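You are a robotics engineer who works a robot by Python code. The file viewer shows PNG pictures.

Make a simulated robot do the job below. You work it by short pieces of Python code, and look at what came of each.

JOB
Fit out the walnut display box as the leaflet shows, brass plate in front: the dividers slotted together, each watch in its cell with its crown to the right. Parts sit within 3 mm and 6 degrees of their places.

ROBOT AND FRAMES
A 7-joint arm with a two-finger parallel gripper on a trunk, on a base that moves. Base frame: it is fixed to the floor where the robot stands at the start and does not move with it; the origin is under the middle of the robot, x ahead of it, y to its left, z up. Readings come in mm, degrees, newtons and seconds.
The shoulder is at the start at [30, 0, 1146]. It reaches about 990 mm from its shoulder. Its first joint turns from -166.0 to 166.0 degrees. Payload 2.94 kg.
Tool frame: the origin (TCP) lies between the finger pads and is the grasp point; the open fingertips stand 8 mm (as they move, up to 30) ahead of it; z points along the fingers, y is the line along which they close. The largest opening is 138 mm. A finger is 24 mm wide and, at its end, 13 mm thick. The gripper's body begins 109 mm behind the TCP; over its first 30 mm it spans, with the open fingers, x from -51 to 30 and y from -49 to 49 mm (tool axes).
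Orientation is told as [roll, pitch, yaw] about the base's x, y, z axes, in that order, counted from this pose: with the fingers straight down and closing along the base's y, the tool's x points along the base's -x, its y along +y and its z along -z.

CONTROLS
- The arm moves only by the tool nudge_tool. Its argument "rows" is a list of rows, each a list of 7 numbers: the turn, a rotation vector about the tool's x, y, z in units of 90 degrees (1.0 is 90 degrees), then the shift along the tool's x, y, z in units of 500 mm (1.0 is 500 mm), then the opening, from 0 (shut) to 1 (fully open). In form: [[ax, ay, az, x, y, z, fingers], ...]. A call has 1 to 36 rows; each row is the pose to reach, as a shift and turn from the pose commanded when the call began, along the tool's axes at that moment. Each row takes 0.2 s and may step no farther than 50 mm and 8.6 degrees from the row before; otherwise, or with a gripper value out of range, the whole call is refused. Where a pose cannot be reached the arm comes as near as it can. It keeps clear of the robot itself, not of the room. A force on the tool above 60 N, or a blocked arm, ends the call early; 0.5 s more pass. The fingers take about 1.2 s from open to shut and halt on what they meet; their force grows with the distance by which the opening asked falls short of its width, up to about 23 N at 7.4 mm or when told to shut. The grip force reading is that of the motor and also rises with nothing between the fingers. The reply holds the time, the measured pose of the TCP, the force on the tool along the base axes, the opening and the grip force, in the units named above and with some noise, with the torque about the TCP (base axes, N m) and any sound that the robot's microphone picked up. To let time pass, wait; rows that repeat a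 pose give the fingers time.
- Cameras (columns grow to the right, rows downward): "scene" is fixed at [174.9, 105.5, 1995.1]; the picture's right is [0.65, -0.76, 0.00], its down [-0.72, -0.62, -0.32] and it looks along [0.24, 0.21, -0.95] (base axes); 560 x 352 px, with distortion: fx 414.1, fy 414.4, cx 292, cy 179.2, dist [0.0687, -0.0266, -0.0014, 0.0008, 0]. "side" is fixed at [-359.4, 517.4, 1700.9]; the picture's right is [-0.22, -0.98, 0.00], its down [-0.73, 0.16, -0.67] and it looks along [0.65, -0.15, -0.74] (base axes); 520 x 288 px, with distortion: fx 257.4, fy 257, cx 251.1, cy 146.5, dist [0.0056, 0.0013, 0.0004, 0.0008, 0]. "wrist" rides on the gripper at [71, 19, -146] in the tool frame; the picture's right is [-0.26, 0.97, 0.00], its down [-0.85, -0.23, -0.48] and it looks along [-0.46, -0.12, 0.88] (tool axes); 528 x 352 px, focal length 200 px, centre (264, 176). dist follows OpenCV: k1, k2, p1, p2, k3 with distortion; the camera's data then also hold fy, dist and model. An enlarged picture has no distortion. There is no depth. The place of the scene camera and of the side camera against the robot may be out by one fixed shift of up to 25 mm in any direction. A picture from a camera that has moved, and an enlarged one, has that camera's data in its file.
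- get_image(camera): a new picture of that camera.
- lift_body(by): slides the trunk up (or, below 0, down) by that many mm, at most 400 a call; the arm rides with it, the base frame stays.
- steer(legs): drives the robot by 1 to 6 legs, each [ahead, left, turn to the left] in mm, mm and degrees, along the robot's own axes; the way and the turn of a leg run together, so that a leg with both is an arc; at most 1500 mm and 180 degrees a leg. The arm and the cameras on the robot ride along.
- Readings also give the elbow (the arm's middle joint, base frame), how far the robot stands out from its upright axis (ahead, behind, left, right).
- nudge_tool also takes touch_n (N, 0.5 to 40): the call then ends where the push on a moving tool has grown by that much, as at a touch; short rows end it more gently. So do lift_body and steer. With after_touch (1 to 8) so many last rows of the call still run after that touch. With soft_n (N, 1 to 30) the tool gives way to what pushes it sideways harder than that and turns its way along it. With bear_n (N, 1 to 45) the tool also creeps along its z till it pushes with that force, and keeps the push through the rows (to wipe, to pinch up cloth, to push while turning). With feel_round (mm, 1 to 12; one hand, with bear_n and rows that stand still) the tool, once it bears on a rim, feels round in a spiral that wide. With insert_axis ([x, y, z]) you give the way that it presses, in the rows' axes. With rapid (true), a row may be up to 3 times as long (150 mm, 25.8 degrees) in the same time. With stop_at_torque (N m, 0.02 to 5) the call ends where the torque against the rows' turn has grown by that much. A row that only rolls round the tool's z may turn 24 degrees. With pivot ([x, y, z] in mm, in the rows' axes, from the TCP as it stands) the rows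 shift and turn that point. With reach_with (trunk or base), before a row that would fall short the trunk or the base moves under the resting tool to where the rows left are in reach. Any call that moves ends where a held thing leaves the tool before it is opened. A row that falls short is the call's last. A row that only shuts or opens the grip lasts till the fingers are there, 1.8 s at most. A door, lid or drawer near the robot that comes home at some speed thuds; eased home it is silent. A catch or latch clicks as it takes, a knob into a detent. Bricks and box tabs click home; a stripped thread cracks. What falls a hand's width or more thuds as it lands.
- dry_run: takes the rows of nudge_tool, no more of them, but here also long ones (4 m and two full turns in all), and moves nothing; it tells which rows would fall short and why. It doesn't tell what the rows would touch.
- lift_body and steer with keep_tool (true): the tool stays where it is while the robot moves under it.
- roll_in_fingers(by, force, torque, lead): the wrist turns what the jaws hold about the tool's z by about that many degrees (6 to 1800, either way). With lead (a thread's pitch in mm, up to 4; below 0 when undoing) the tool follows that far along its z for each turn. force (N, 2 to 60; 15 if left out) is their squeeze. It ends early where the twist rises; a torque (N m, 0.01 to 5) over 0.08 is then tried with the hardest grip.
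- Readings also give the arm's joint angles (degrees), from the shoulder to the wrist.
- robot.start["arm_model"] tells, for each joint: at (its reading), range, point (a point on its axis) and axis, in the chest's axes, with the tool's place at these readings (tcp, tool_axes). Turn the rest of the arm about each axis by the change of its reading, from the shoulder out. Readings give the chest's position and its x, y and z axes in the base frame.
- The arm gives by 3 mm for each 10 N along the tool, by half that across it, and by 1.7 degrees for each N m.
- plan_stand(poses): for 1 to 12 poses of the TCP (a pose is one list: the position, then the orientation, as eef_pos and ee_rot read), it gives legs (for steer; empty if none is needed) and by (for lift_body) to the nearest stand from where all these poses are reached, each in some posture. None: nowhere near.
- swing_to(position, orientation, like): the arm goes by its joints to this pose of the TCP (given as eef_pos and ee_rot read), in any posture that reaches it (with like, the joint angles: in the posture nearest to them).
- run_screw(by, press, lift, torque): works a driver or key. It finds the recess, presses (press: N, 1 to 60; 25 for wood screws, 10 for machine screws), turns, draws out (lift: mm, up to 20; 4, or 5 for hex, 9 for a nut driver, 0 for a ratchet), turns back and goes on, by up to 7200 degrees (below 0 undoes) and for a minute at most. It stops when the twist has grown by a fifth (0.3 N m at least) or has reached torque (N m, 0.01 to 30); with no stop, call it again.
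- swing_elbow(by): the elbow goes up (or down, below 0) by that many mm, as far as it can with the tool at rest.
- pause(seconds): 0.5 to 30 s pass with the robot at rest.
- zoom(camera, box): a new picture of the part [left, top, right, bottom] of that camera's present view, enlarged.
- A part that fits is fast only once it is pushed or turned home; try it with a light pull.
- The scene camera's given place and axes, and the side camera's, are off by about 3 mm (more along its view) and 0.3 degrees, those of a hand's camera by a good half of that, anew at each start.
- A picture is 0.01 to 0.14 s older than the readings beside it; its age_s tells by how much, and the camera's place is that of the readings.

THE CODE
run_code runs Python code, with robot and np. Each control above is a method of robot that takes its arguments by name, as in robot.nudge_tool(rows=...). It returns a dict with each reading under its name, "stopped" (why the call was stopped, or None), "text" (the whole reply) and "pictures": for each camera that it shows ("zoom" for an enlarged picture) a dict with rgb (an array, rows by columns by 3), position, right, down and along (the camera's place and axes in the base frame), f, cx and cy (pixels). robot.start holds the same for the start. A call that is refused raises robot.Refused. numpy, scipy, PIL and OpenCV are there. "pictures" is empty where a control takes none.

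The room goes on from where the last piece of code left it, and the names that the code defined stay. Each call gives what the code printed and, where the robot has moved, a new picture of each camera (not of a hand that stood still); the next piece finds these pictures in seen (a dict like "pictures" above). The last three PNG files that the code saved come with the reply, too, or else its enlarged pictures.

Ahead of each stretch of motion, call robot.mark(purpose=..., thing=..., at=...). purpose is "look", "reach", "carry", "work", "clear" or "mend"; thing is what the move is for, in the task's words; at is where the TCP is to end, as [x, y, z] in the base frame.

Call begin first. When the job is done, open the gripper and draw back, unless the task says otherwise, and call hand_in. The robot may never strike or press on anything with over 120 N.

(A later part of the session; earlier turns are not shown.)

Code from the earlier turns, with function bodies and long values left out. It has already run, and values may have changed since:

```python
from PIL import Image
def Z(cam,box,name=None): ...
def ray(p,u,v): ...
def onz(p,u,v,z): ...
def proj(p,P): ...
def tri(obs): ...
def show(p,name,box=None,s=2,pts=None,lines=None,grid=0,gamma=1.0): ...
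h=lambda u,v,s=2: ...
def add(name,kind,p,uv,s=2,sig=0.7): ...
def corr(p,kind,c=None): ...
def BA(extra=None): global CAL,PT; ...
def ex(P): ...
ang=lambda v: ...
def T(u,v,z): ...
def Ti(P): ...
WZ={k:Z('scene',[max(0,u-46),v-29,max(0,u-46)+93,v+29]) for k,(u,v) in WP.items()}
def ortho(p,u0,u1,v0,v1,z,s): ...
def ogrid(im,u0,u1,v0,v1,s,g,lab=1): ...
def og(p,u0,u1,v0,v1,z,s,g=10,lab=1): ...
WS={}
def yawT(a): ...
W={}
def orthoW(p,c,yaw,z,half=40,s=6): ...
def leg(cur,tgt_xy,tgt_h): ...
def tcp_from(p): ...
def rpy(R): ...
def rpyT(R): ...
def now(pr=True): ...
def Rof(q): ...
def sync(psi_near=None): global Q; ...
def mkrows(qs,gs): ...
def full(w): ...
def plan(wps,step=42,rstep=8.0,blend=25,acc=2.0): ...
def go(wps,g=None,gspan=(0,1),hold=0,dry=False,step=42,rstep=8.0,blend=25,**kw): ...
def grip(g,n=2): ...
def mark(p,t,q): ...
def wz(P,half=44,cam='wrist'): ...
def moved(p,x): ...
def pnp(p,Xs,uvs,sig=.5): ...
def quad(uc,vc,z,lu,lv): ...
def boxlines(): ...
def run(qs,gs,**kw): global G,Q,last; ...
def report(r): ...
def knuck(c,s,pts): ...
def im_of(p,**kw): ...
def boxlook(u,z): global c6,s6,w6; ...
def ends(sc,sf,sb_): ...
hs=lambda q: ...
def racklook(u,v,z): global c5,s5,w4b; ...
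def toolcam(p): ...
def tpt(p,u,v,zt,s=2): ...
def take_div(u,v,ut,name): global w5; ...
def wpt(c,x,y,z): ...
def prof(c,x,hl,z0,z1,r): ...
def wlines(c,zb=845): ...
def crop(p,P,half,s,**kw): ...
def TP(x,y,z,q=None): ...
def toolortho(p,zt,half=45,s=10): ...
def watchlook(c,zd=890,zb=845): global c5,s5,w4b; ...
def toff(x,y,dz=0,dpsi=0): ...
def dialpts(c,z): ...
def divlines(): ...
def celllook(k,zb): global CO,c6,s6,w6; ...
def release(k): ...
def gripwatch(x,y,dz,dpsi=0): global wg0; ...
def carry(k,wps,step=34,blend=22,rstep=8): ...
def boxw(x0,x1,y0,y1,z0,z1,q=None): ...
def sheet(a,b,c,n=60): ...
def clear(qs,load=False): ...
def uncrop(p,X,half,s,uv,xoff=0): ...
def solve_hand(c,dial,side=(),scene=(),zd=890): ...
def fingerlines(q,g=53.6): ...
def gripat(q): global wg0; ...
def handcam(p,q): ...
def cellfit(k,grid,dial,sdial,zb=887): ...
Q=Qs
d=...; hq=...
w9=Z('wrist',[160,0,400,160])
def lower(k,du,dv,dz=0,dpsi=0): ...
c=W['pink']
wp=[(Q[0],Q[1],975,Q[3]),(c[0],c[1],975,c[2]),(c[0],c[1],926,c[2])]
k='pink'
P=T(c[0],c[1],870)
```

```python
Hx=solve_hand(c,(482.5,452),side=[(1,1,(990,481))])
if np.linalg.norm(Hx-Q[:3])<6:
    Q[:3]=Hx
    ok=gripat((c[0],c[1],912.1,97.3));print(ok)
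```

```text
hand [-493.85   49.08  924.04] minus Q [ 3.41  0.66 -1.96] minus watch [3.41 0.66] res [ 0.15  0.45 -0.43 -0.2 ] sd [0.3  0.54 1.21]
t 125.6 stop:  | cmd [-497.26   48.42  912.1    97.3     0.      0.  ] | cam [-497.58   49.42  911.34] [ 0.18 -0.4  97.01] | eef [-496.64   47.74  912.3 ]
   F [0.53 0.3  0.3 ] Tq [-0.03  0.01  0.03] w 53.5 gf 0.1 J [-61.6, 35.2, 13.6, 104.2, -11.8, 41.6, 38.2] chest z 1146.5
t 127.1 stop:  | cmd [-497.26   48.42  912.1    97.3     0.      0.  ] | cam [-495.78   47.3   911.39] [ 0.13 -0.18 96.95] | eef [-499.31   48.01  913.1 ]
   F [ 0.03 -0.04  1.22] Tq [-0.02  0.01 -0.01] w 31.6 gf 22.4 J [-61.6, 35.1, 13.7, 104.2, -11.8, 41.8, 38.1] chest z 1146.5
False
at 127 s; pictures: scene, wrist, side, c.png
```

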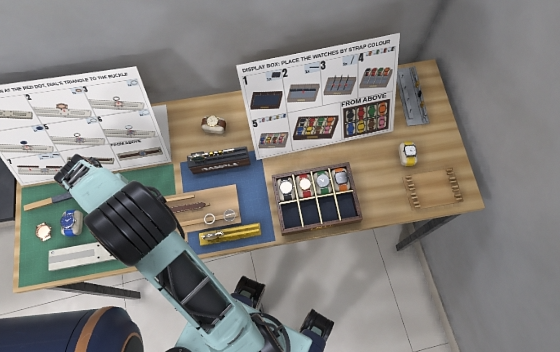

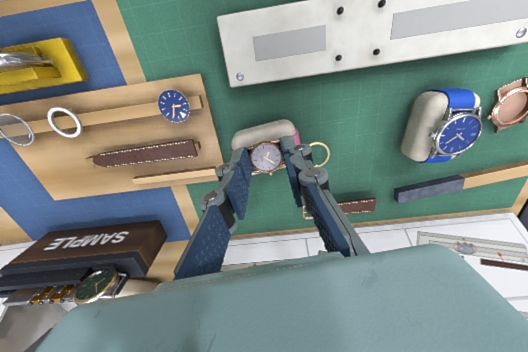

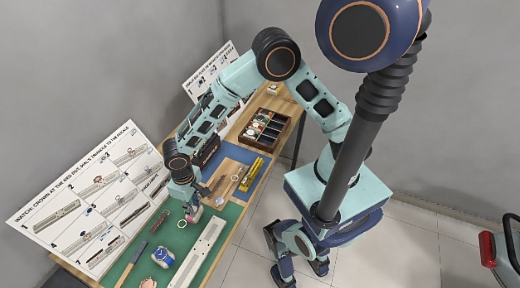

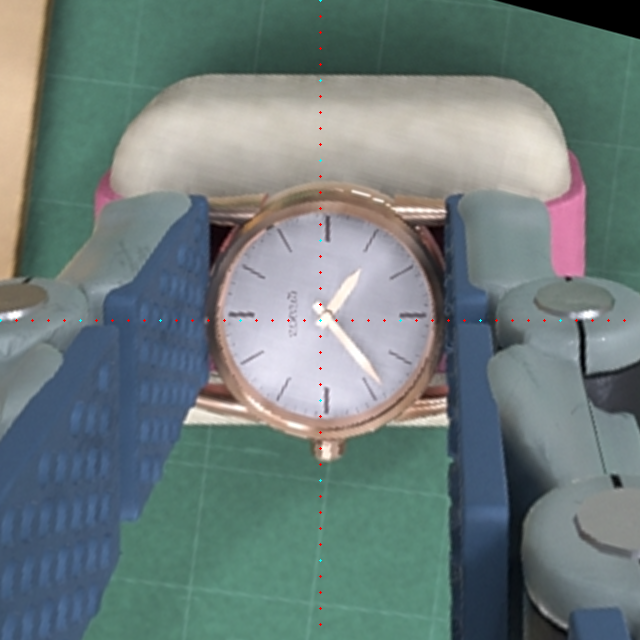

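```python
mark('mend','pink watch',(c[0],c[1],912))
grip(48,1)
q=toff(-1.0,0.3,-4.6,0.3)
go([q],step=4,touch_n=3)
run([Q.copy()]*3,[36,24,24])
wg0=Z('wrist',[190,108,340,208]);Image.fromarray(toolortho(wg0,22,40,8)).save('c.png')
s5=wz(T(c[0],c[1],890),44,'side');Image.fromarray(crop(corr(s5,'side'),T(c[0],c[1],890),90,4)).save('b.png')
```

```text
t 127.9 stop:  | cmd [-497.26   48.42  912.1    97.3     0.      0.  ] | cam [-495.9    49.22  910.25] [ 0.11 -0.31 97.08] | eef [-497.46   50.03  911.2 ]
   F [-0.08  0.09  1.47] Tq [0.05 0.   0.02] w 48.5 gf 0.0 J [-61.6, 35.2, 13.7, 104.2, -11.8, 41.7, 38.1] chest z 1146.4
t 129.3 stop: stopped in row 3: the force on the tool changed by as much as was asked; the commanded pos | cmd [-497.58   49.14  908.66   97.52    0.      0.  ] | cam [-497.21   49.4   907.49] [ 0.08 -0.09 97.59] | eef [-498.54   50.57  907.1 ]
   F [ 0.63 -0.14 -0.6 ] Tq [ 0.02 -0.02  0.  ] w 48.5 gf 0.0 J [-61.6, 35.8, 13.6, 103.9, -12.0, 41.4, 37.7] chest z 1146.4
t 130.2 stop:  | cmd [-497.58   49.14  908.66   97.52    0.      0.  ] | cam [-497.06   49.33  907.8 ] [ 0.04 -0.09 97.6 ] | eef [-498.34   50.47  907.4 ]
   F [ 0.14 -0.08  1.43] Tq [-0.   -0.01  0.  ] w 39.6 gf 22.2 J [-61.6, 35.8, 13.6, 103.9, -12.1, 41.5, 37.7] chest z 1146.5
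at 130 s; pictures: scene, wrist, side, c.png, b.png
```

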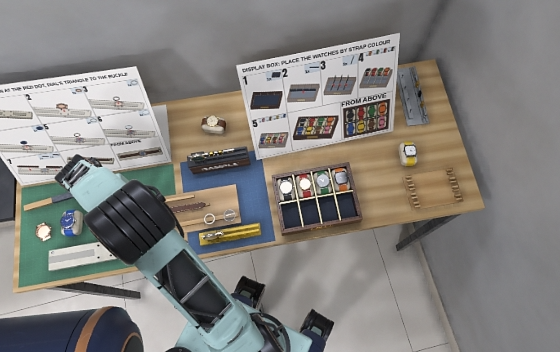

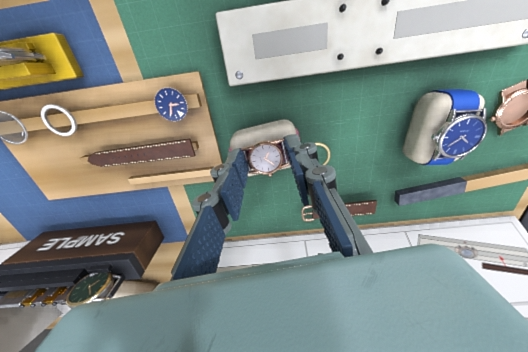

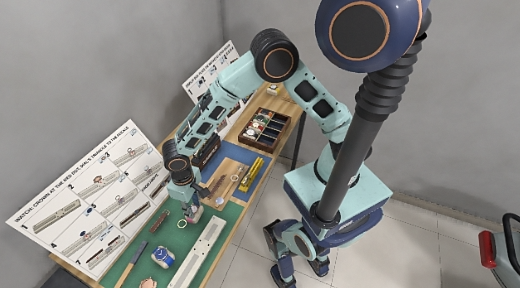

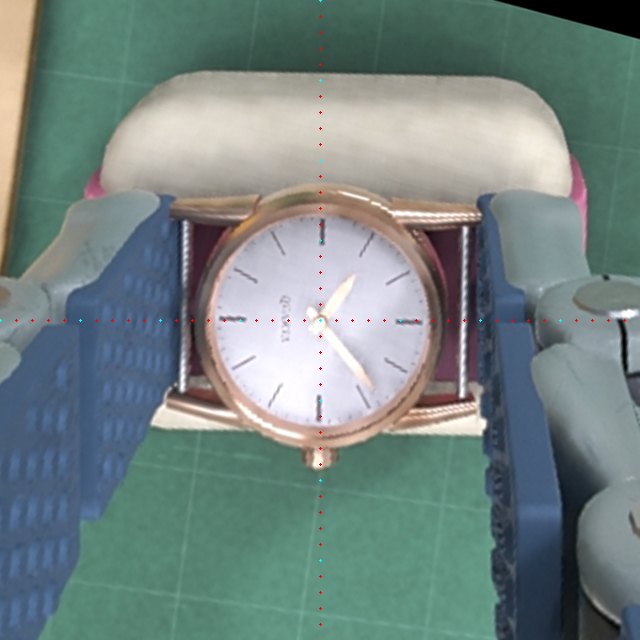

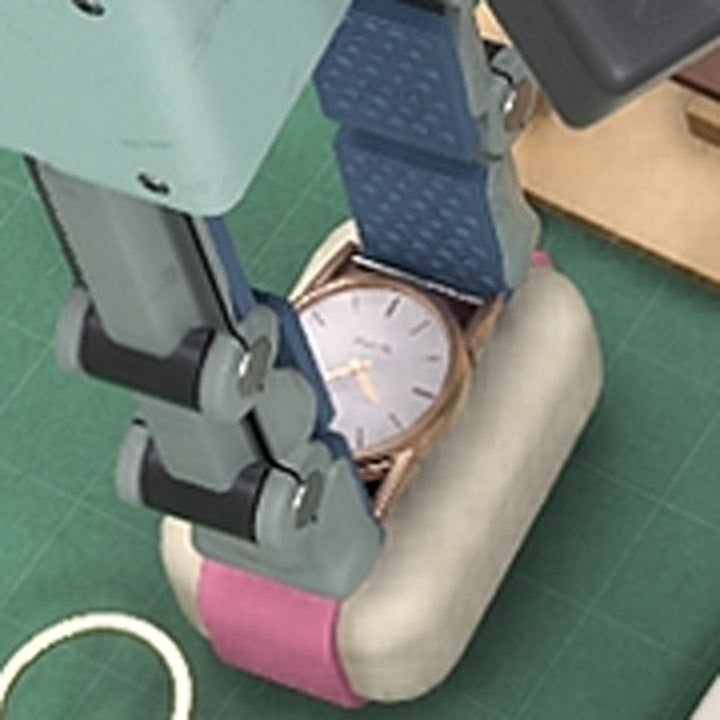

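```python
Q[2]+=3
carry('pink',[(Q[0],Q[1],1005,Q[3]),(79,-37.4,1000,0.9),(79,-37.4,956,0.9)],step=38,blend=28)
celllook('pink',887)
```

```text
t 135.2 stop:  | cmd [ 79.  -37.4 956.    0.9   0.    0. ] | cam [ 80.33 -35.84 949.05] [ 0.15 -0.    0.78] | eef [ 79.49 -34.99 950.9 ]
   F [-0.29 -0.75 -0.4 ] Tq [ 0.   -0.02  0.  ] w 39.6 gf 22.3 J [-8.6, 23.8, -17.8, 116.4, 11.0, 41.2, 36.7] chest z 1146.5
at 135 s; pictures: scene, wrist, side, b.png, a.png
```

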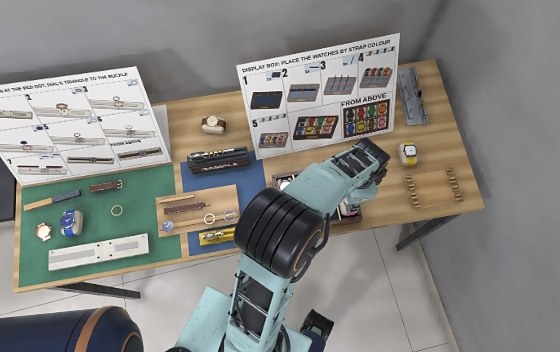

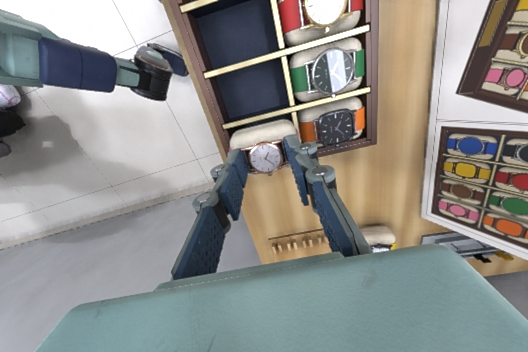

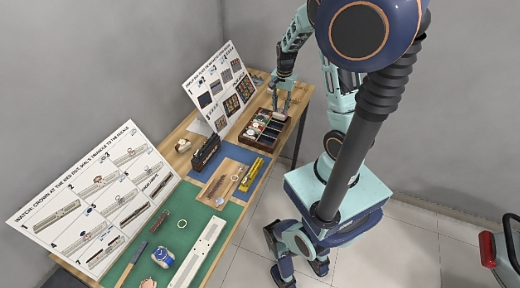

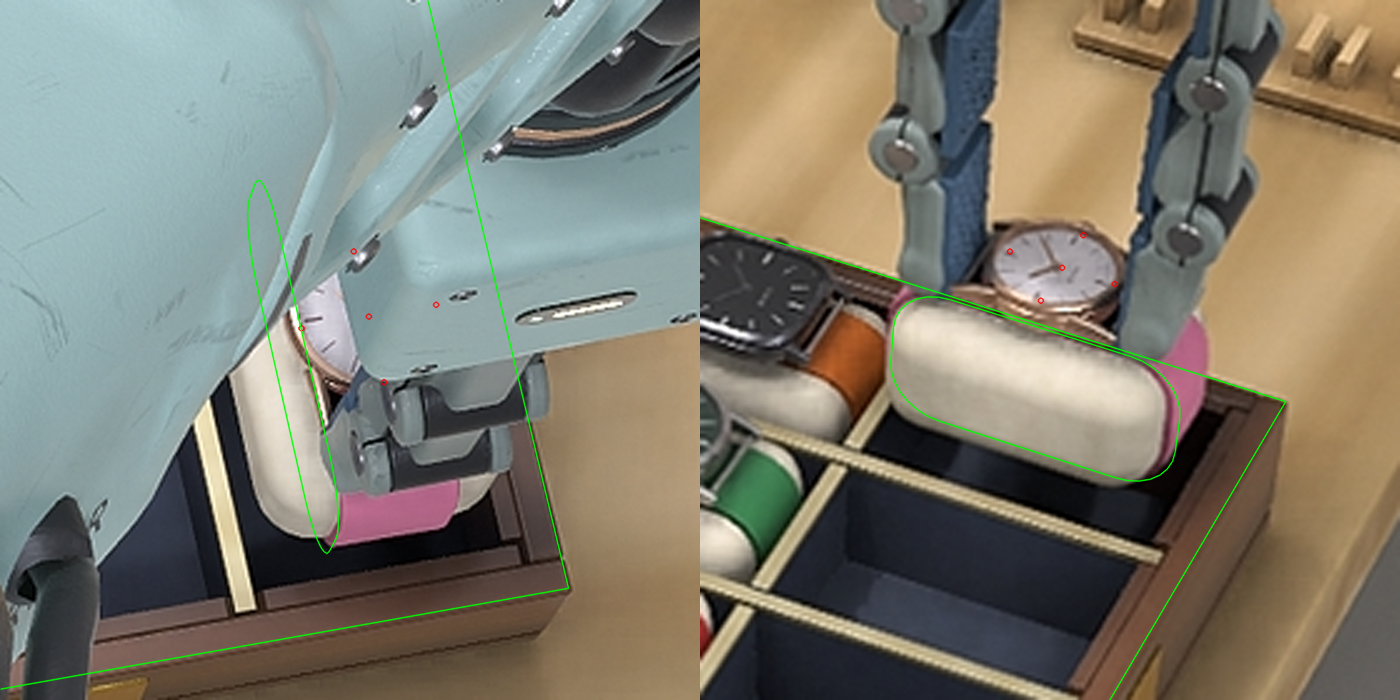

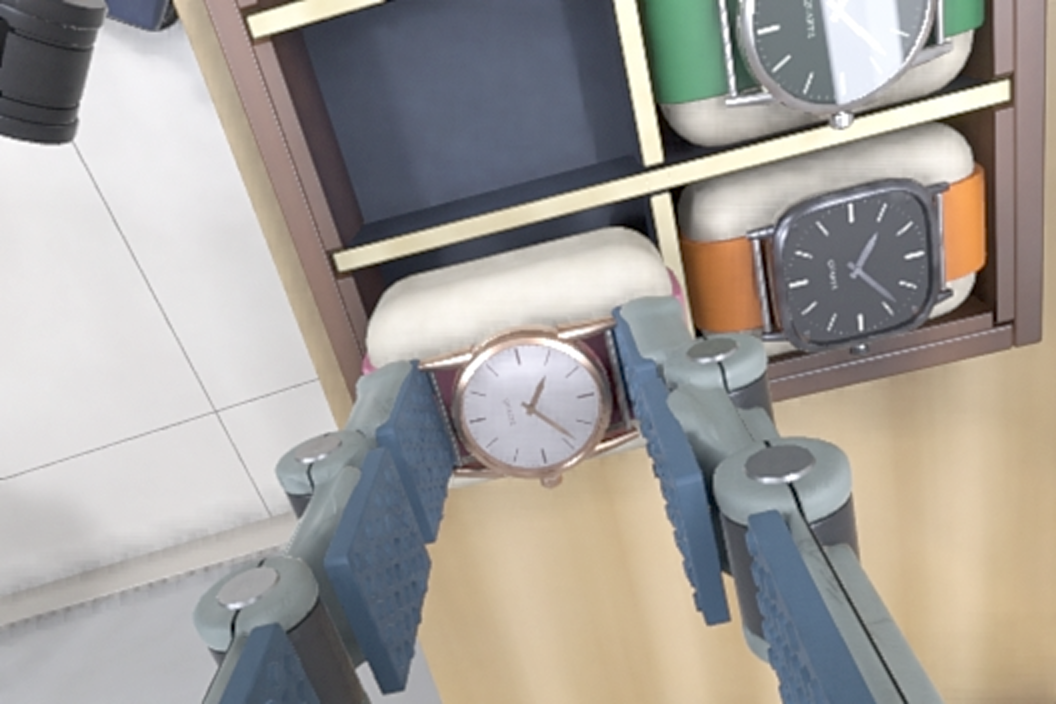

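```python
d,hq=cellfit('pink',[((51.7,-77),(336,263)),((51.7,77),(1009,91)),((0,-77),(251,27)),((48.2,0),(654,164)),((55.2,0),(660,194))],(532,407),(1058,267))
if np.linalg.norm(d-[0.5,1.4,-1])<1.8:
    r=lower('pink',-d[0],-d[1],-d[2]-0.5,0)
```

```text
hand [ 78.26 -36.79 951.83   0.81   0.01   0.  ] watch off [ 0.9   1.38 -2.67] res [ 0.39 -0.62 -2.4  -1.22  1.86 -0.89  0.   -0.15 -0.36  0.57 -0.94  0.03 -0.88  3.08]
t 137.7 stop: stopped in row 8: the force on the tool changed by as much as was asked; the commanded pos | cmd [ 78.1  -38.78 921.1    0.9    0.     0.  ] | cam [ 78.46 -38.96 914.67] [0.05 0.01 0.84] | eef [ 77.9  -37.95 915.5 ]
   F [-0.03  0.36  0.1 ] Tq [-0.02 -0.   -0.01] w 39.6 gf 22.6 J [-7.2, 27.6, -16.4, 117.8, 12.9, 36.2, 34.8] chest z 1146.4
at 138 s; pictures: scene, wrist, side, b.png, a.png
```

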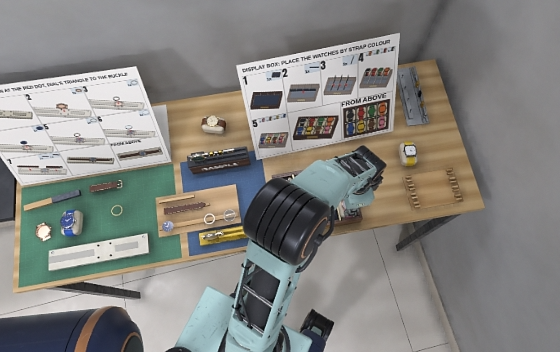

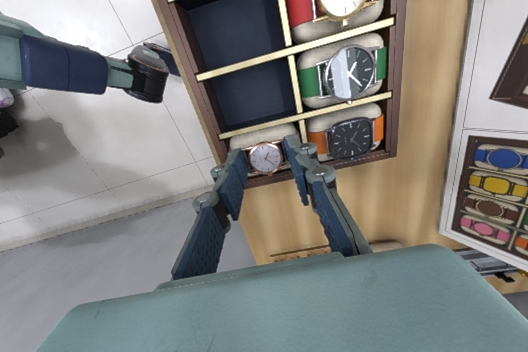

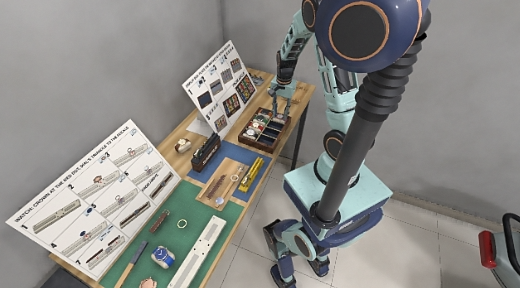

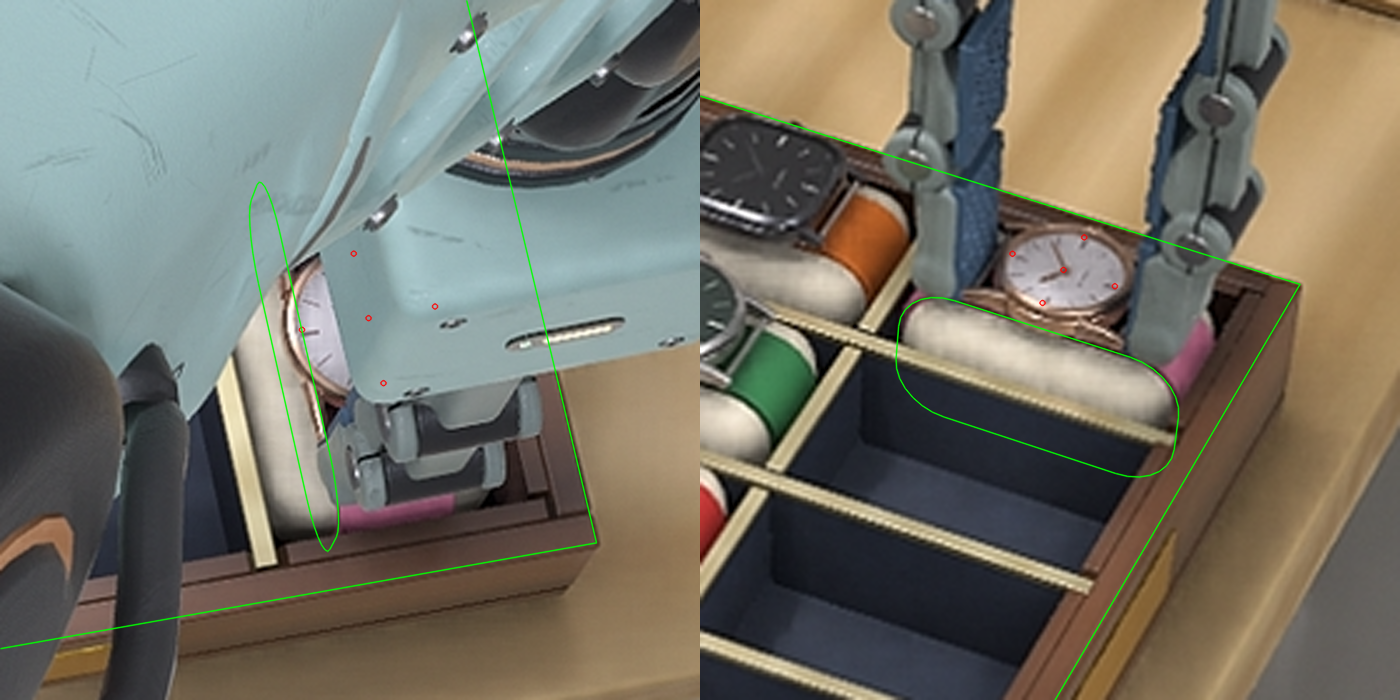

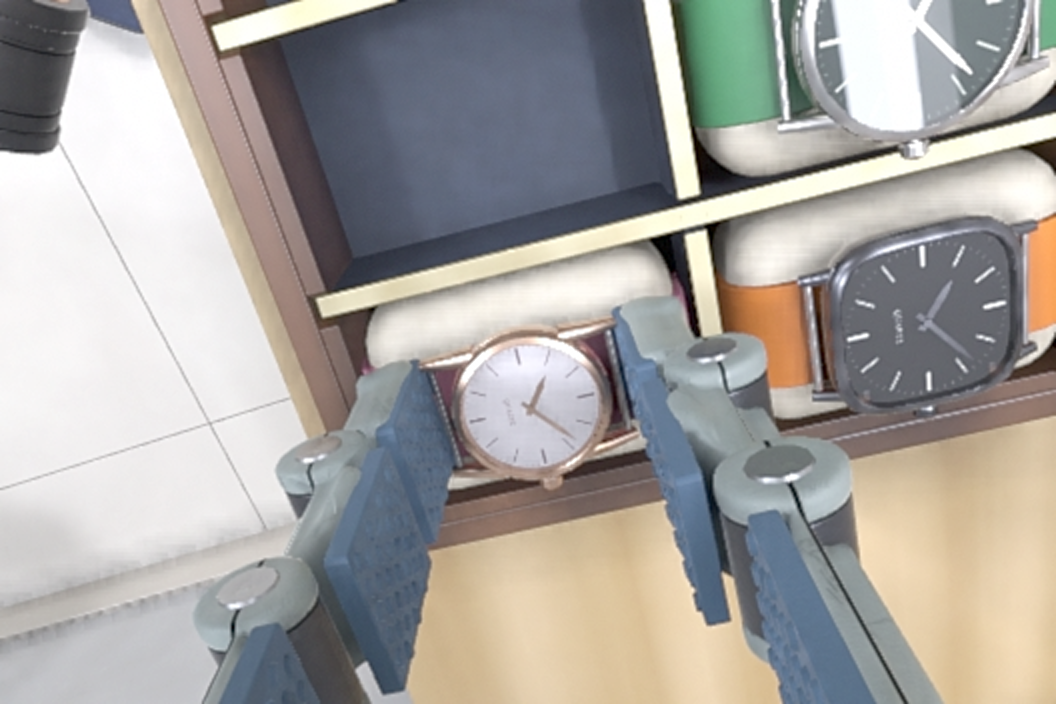

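```python
mark('clear','pink watch',(Q[0],Q[1],960));grip(49,1)
Q[:3]-=[3.4,0.7,1.0]
c=W['brown']
wp=[(Q[0],Q[1],975,Q[3]),(-235,85,1015,60),(c[0],c[1],1015,c[2]),(c[0],c[1],925,c[2])]
clear(plan(wp,42,8,35))
mark('reach','brown watch',(c[0],c[1],912))
go(wp,step=42,blend=35,hold=1,g=54,gspan=(.3,.6))
watchlook(c)
```

```text
t 138.3 stop:  | cmd [ 78.1  -38.78 921.1    0.9    0.     0.  ] | cam [ 78.46 -39.   914.58] [0.04 0.01 0.84] | eef [ 77.9  -37.95 915.5 ]
   F [ 0.49 -0.03  0.29] Tq [-0.05  0.02 -0.01] w 48.3 gf 0.0 J [-7.2, 27.6, -16.4, 117.8, 12.9, 36.2, 34.8] chest z 1146.5
   ('sample', 'fing') (24.0, [-241.0, 147.0, 1015.0, 64.0])
   ('leaf1', 'body') (38.7, [-254.0, 263.0, 1006.0, 72.0])
t 142.4 stop:  | cmd [-255.13  278.35  925.     73.5     0.      0.  ] | cam [-249.54  280.58  920.74] [ 0.38 -0.05 73.42] | eef [-251.2   281.22  921.  ]
   F [ 0.06  0.56 -0.1 ] Tq [-0.02 -0.   -0.01] w 54.4 gf 0.1 J [-37.0, 53.3, 5.4, 66.0, -4.5, 60.8, 22.5] chest z 1146.5
at 142 s; pictures: scene, wrist, side, b.png, a.png
```

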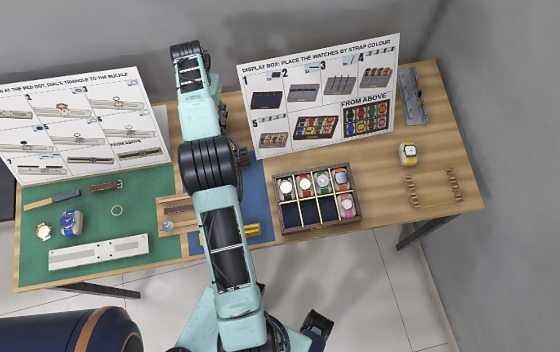

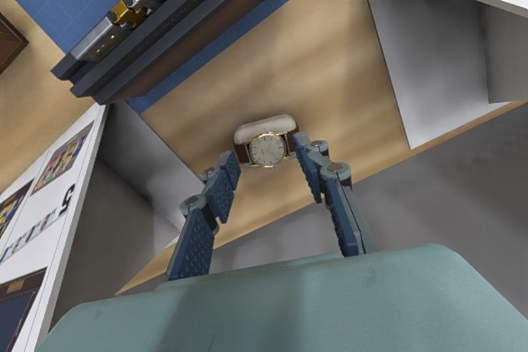

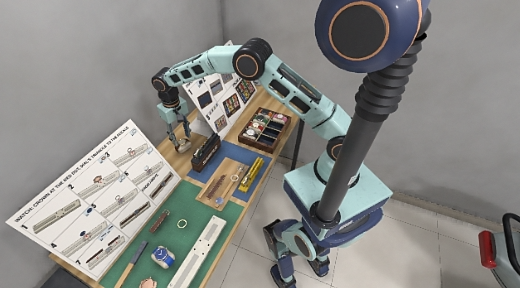

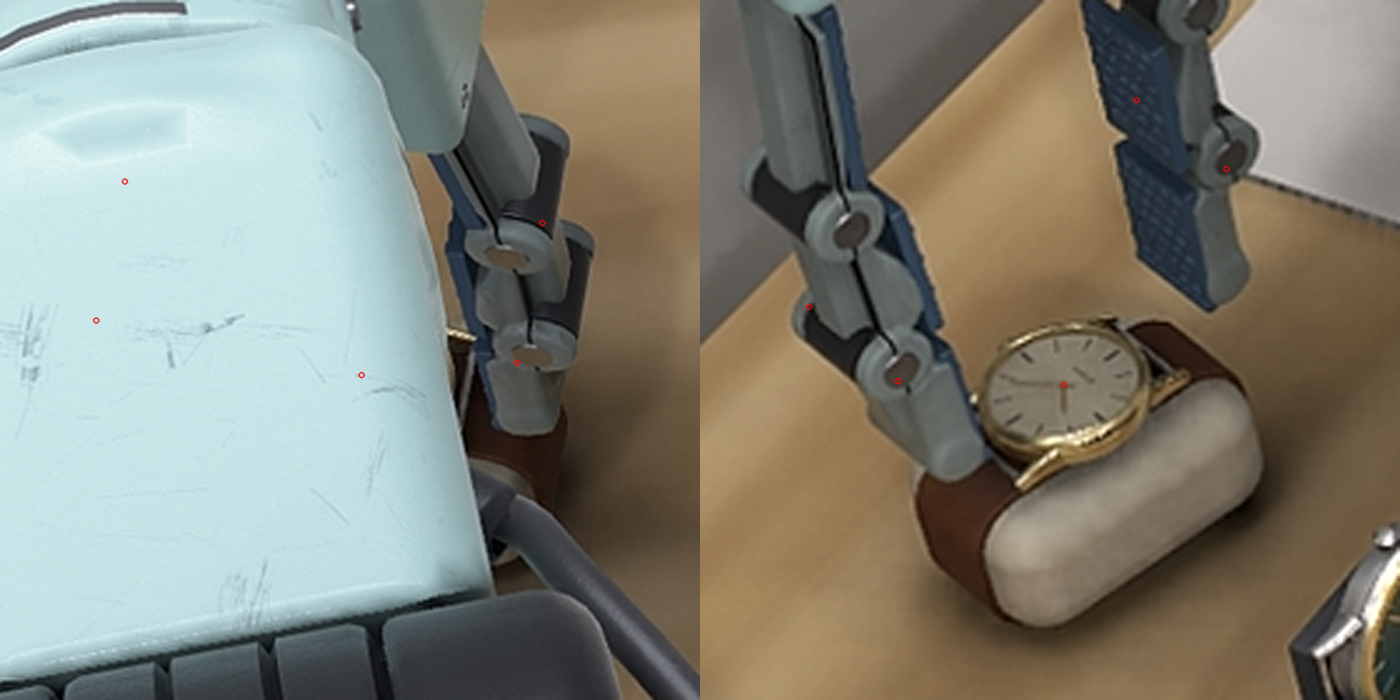

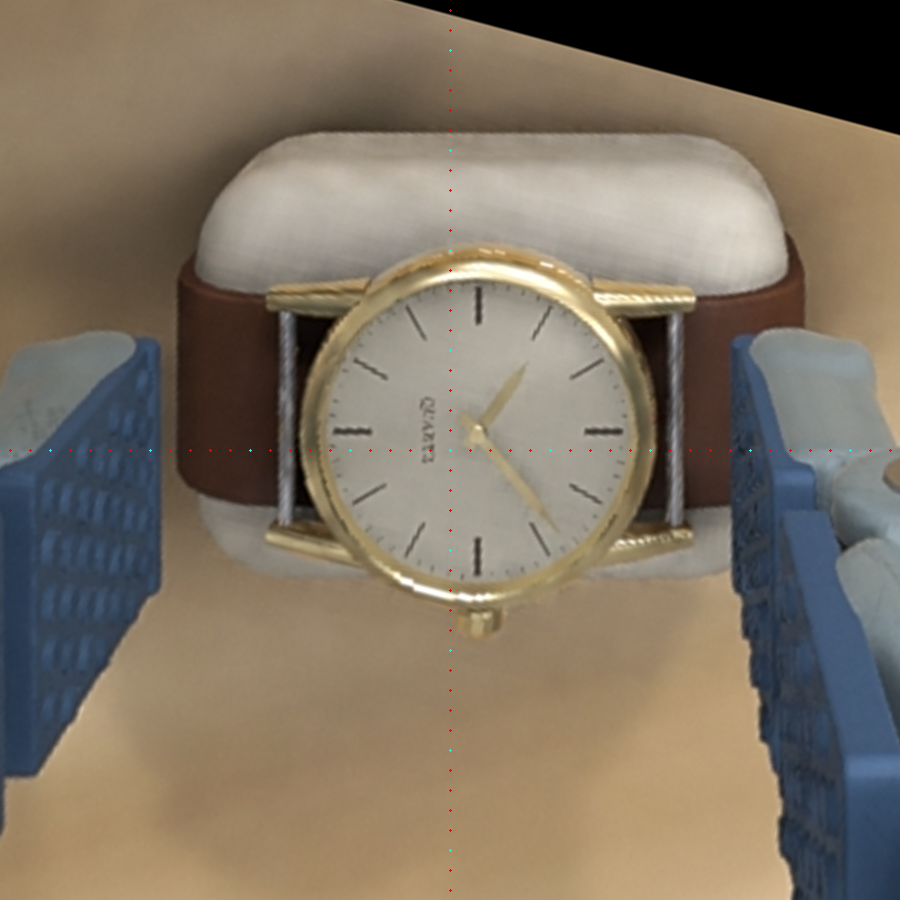

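```python
Hx=solve_hand(c,(478,431),side=[(1,1,(902,370)),(1,-1,(1232,157))],scene=[(1,-1,(532,356))])
Hx[2]=max(Hx[2],925.2);dQ=Hx-Q[:3]
Q[:3]=Hx
ok=gripat((c[0],c[1],912.1,73.4));print(ok)
if ok:
    tg=np.array([25.8+0.6-3.4,-37.9-0.6-0.7,955.5])+dQ
    wp=[(c[0],c[1],1005,73.4),(-252,225,1047,66),(-230,90,1047,50),(tg[0],tg[1],1010,0),(*tg,0)]
    clear(plan(wp,34,8,25),True)
    carry('brown',wp,blend=25)
    celllook('brown',887)
```

```text
hand [-251.91  279.36  924.76] minus Q [ 3.22  1.01 -0.24] minus watch [3.22 1.01] res [-0.09  0.13  0.81 -0.39 -0.41  0.47 -0.09 -0.31] sd [0.18 0.28 0.46]
t 143.7 stop:  | cmd [-255.13  278.35  912.1    73.4     0.      0.  ] | cam [-254.37  280.42  908.67] [ 0.39  0.   73.47] | eef [-255.47  280.46  908.3 ]
   F [ 0.13 -0.16  0.2 ] Tq [-0.01  0.02 -0.01] w 54.4 gf 0.1 J [-37.4, 54.0, 5.3, 67.0, -4.6, 59.2, 22.9] chest z 1146.5
t 145.0 stop:  | cmd [-255.13  278.35  912.1    73.4     0.      0.  ] | cam [-254.21  280.42  908.78] [ 0.39 -0.   73.46] | eef [-255.33  280.44  908.5 ]
   F [ 0.11 -0.22  0.16] Tq [-0.05  0.03 -0.02] w 43.5 gf 20.4 J [-37.4, 54.0, 5.3, 67.0, -4.6, 59.2, 22.9] chest z 1146.5
True
   ('leaf1', 'body') (38.7, [-255.0, 272.0, 998.0, 73.0])
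   ('sample', 'load') (19.0, [-243.0, 172.0, 1047.0, 60.0])
t 149.9 stop:  | cmd [ 26.22 -38.19 955.7    0.     0.     0.  ] | cam [ 28.53 -36.73 951.16] [ 0.14 -0.    0.22] | eef [ 27.33 -36.09 952.2 ]
   F [-0.27  0.17  0.1 ] Tq [ 0.02  0.   -0.01] w 43.5 gf 20.7 J [-12.9, 19.0, -16.0, 123.1, 8.5, 38.8, 44.5] chest z 1146.5
at 150 s; pictures: scene, wrist, side, c.png, b.png, a.png
```

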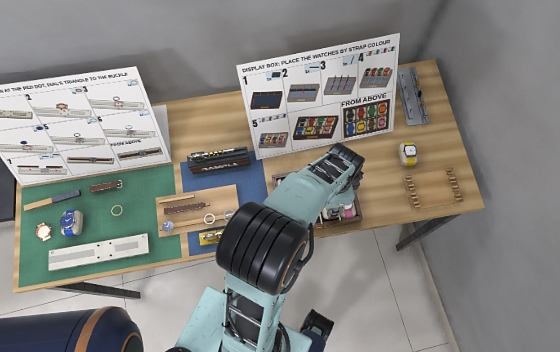

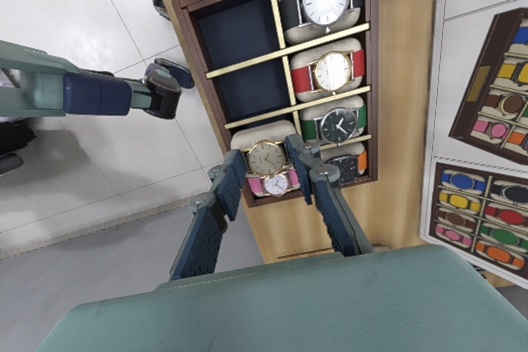

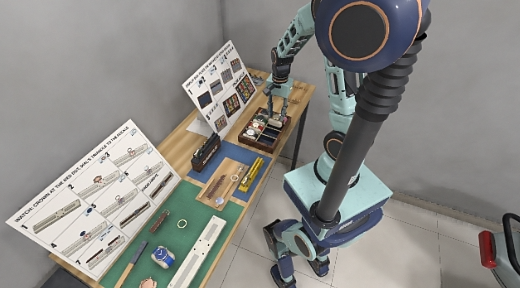

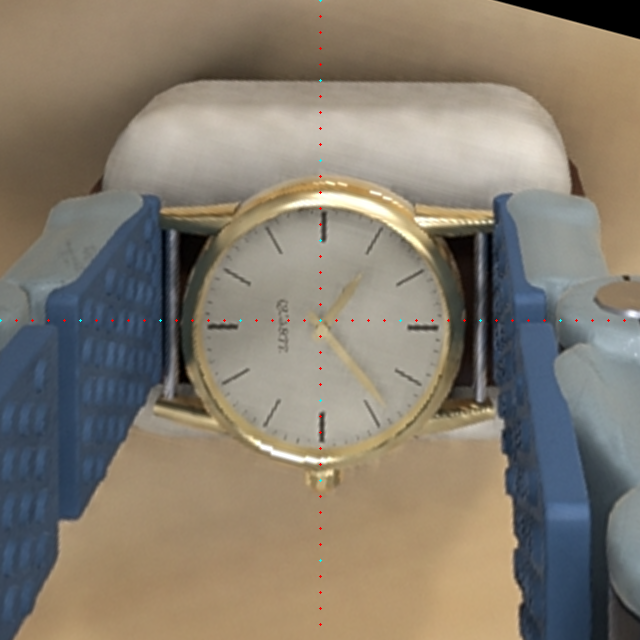

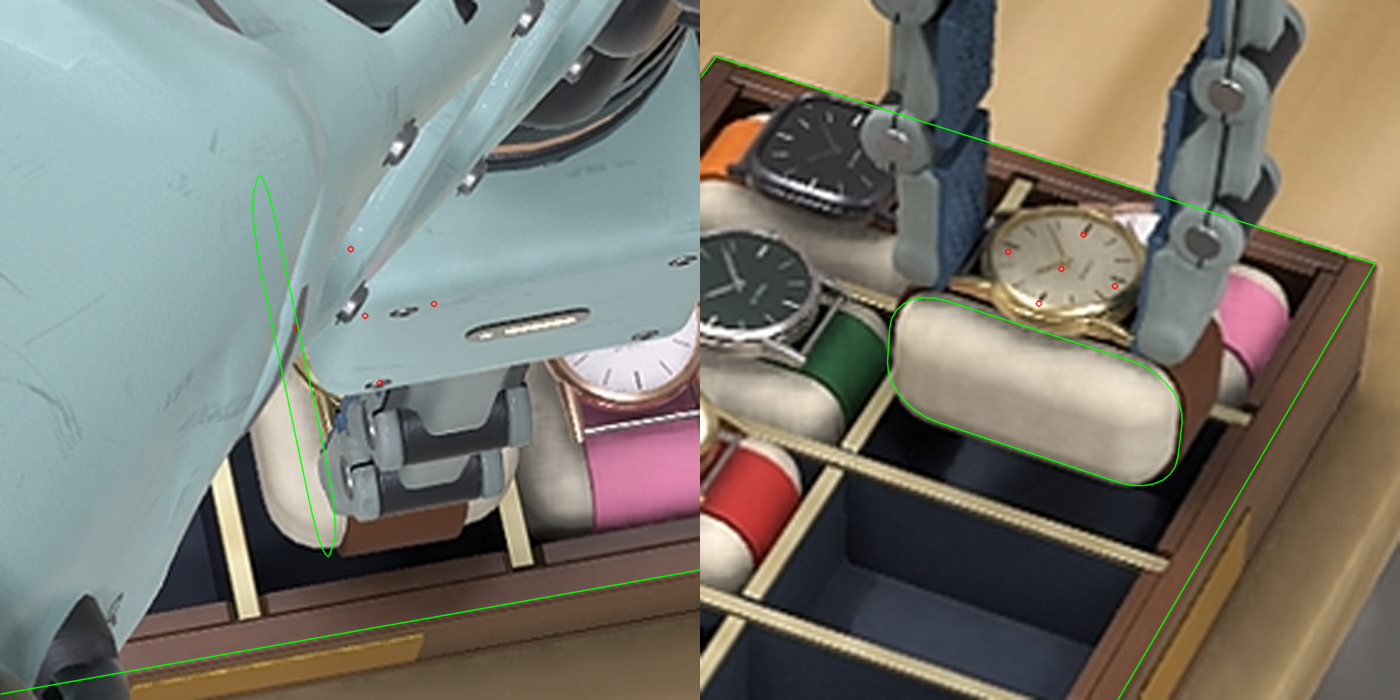

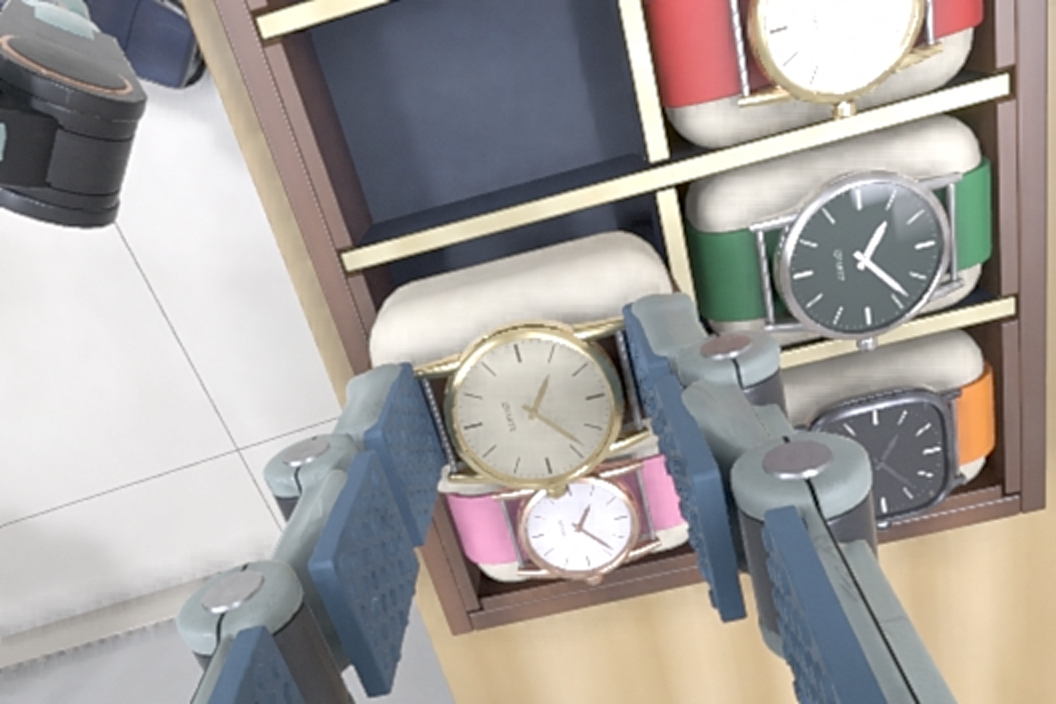

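```python
d,hq=cellfit('brown',[((0,-77),(344,262)),((0,77),(1007,84)),((-51.7,-77),(260,28)),((-3.5,0),(659,161)),((3.5,0),(665,190))],(533,411),(1067,262))
if np.linalg.norm(d[:2]-[2.6,-0.2])<1.2:
    r=lower('brown',-(d[0]+2.6)/2,-(d[1]-.2)/2,0.3,0.2)
```

```text
hand [ 26.24 -38.56 954.44   0.29   0.14   0.01] watch off [ 1.46 -0.38 -0.06] res [ 0.6  -0.88 -0.66 -0.73  1.32 -0.22 -0.48 -0.53 -0.73  0.66 -0.01  0.1  -1.1   1.74]
t 152.4 stop: stopped in row 9: the force on the tool changed by as much as was asked; the commanded pos | cmd [ 24.19 -37.91 920.75   0.2    0.     0.  ] | cam [ 23.96 -35.59 915.83] [0.09 0.11 0.19] | eef [ 22.74 -35.83 917.7 ]
   F [-0.73 -0.21  0.4 ] Tq [-0.01  0.03  0.  ] w 43.5 gf 20.6 J [-11.9, 23.5, -14.4, 124.3, 10.8, 33.3, 43.0] chest z 1146.4
at 152 s; pictures: scene, wrist, side, b.png, a.png
```

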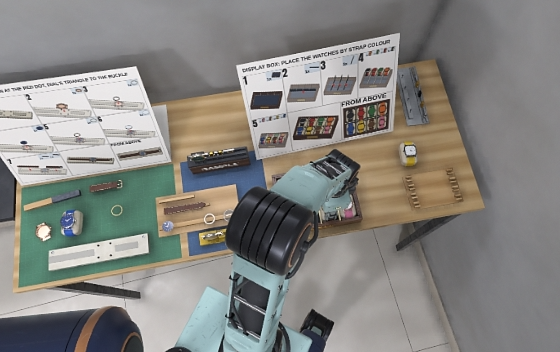

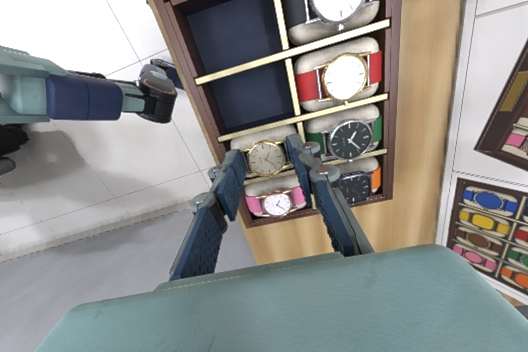

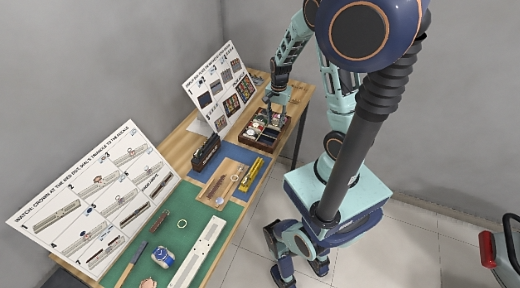

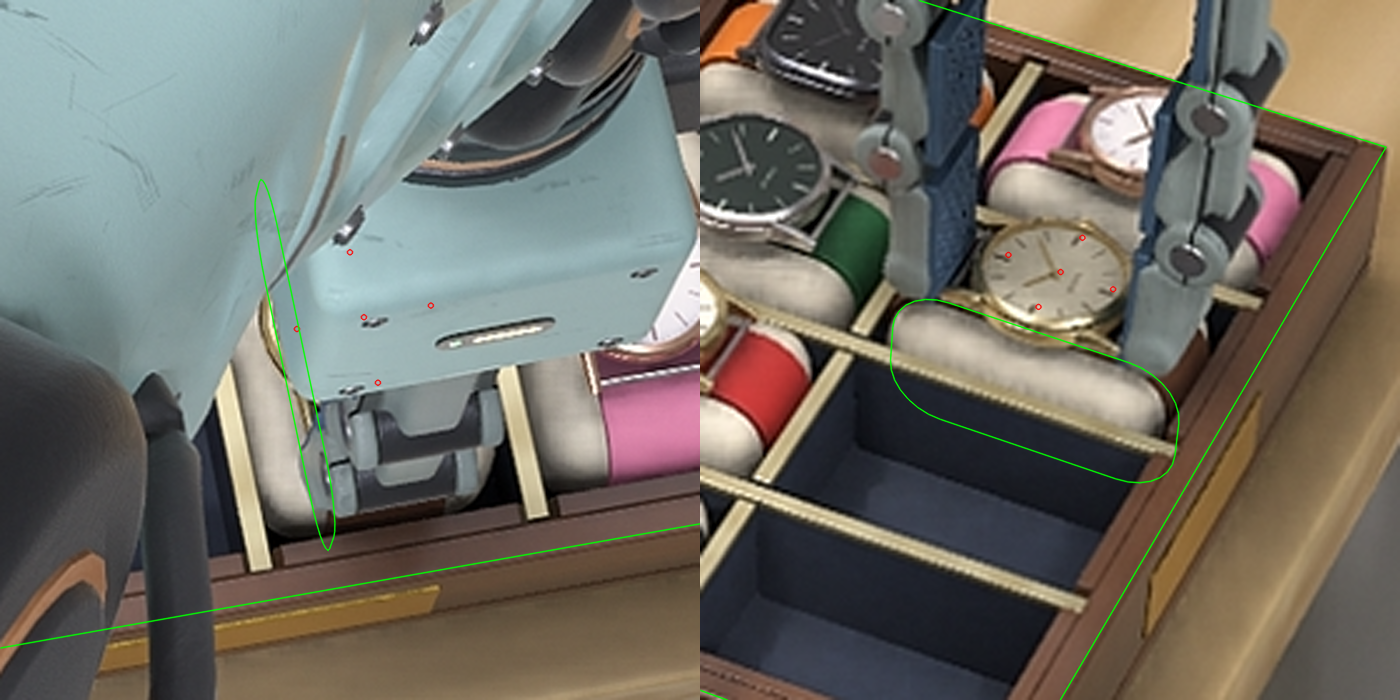

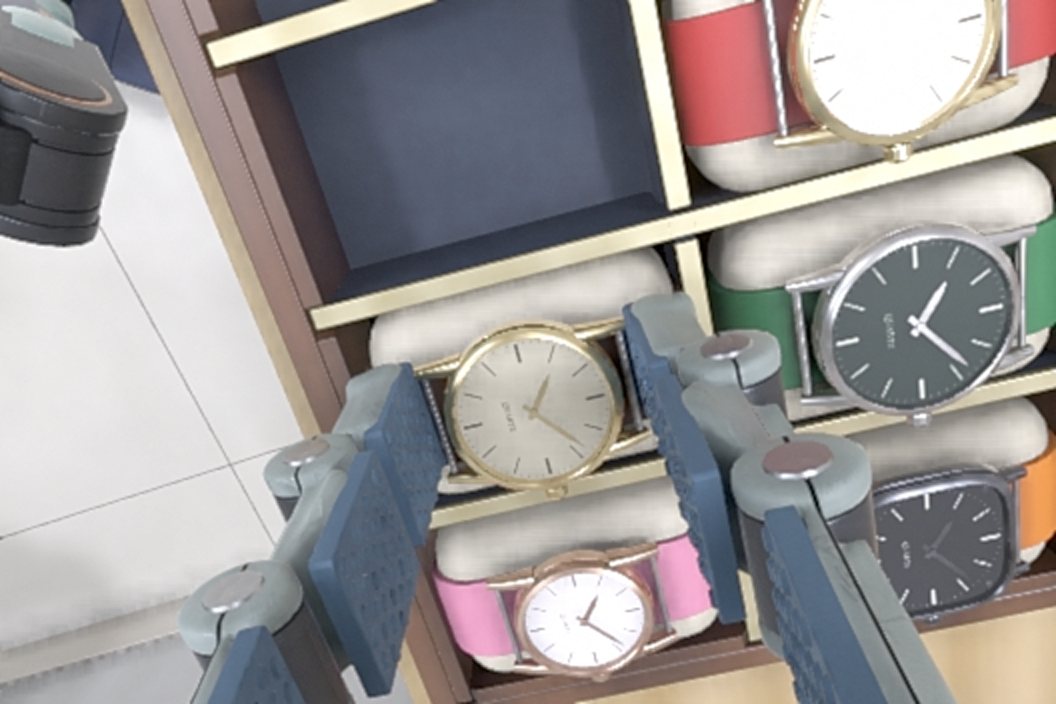

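```python
mark('clear','brown watch',(Q[0],Q[1],960));grip(51,1)
c=W['yellow']
wp=[(Q[0],Q[1],965,Q[3]),(c[0],c[1],965,-6.5),(c[0],c[1],925,-6.5)]
clear(plan(wp,42,8,22))
mark('reach','yellow watch',(c[0],c[1],912))
go(wp,step=42,blend=22,hold=1,g=54,gspan=(.3,.4))
watchlook(c)
```

```text
t 153.1 stop:  | cmd [ 24.19 -37.91 920.75   0.2    0.     0.  ] | cam [ 23.94 -35.59 915.83] [0.09 0.12 0.19] | eef [ 22.74 -35.83 917.7 ]
   F [-0.    0.11  0.19] Tq [-0.03  0.02 -0.03] w 50.8 gf 0.0 J [-11.9, 23.5, -14.4, 124.3, 10.8, 33.3, 43.0] chest z 1146.5
t 155.9 stop:  | cmd [289.3   85.45 925.    -6.5    0.     0.  ] | cam [290.19  87.66 918.43] [-0.03  0.15 -6.53] | eef [289.01  87.85 919.3 ]
   F [-1.2  -0.59  0.3 ] Tq [ 0.04 -0.02  0.  ] w 53.7 gf 0.0 J [5.9, 60.5, -15.3, 53.7, 14.5, 67.5, 40.9] chest z 1146.5
at 156 s; pictures: scene, wrist, side, b.png, a.png
```

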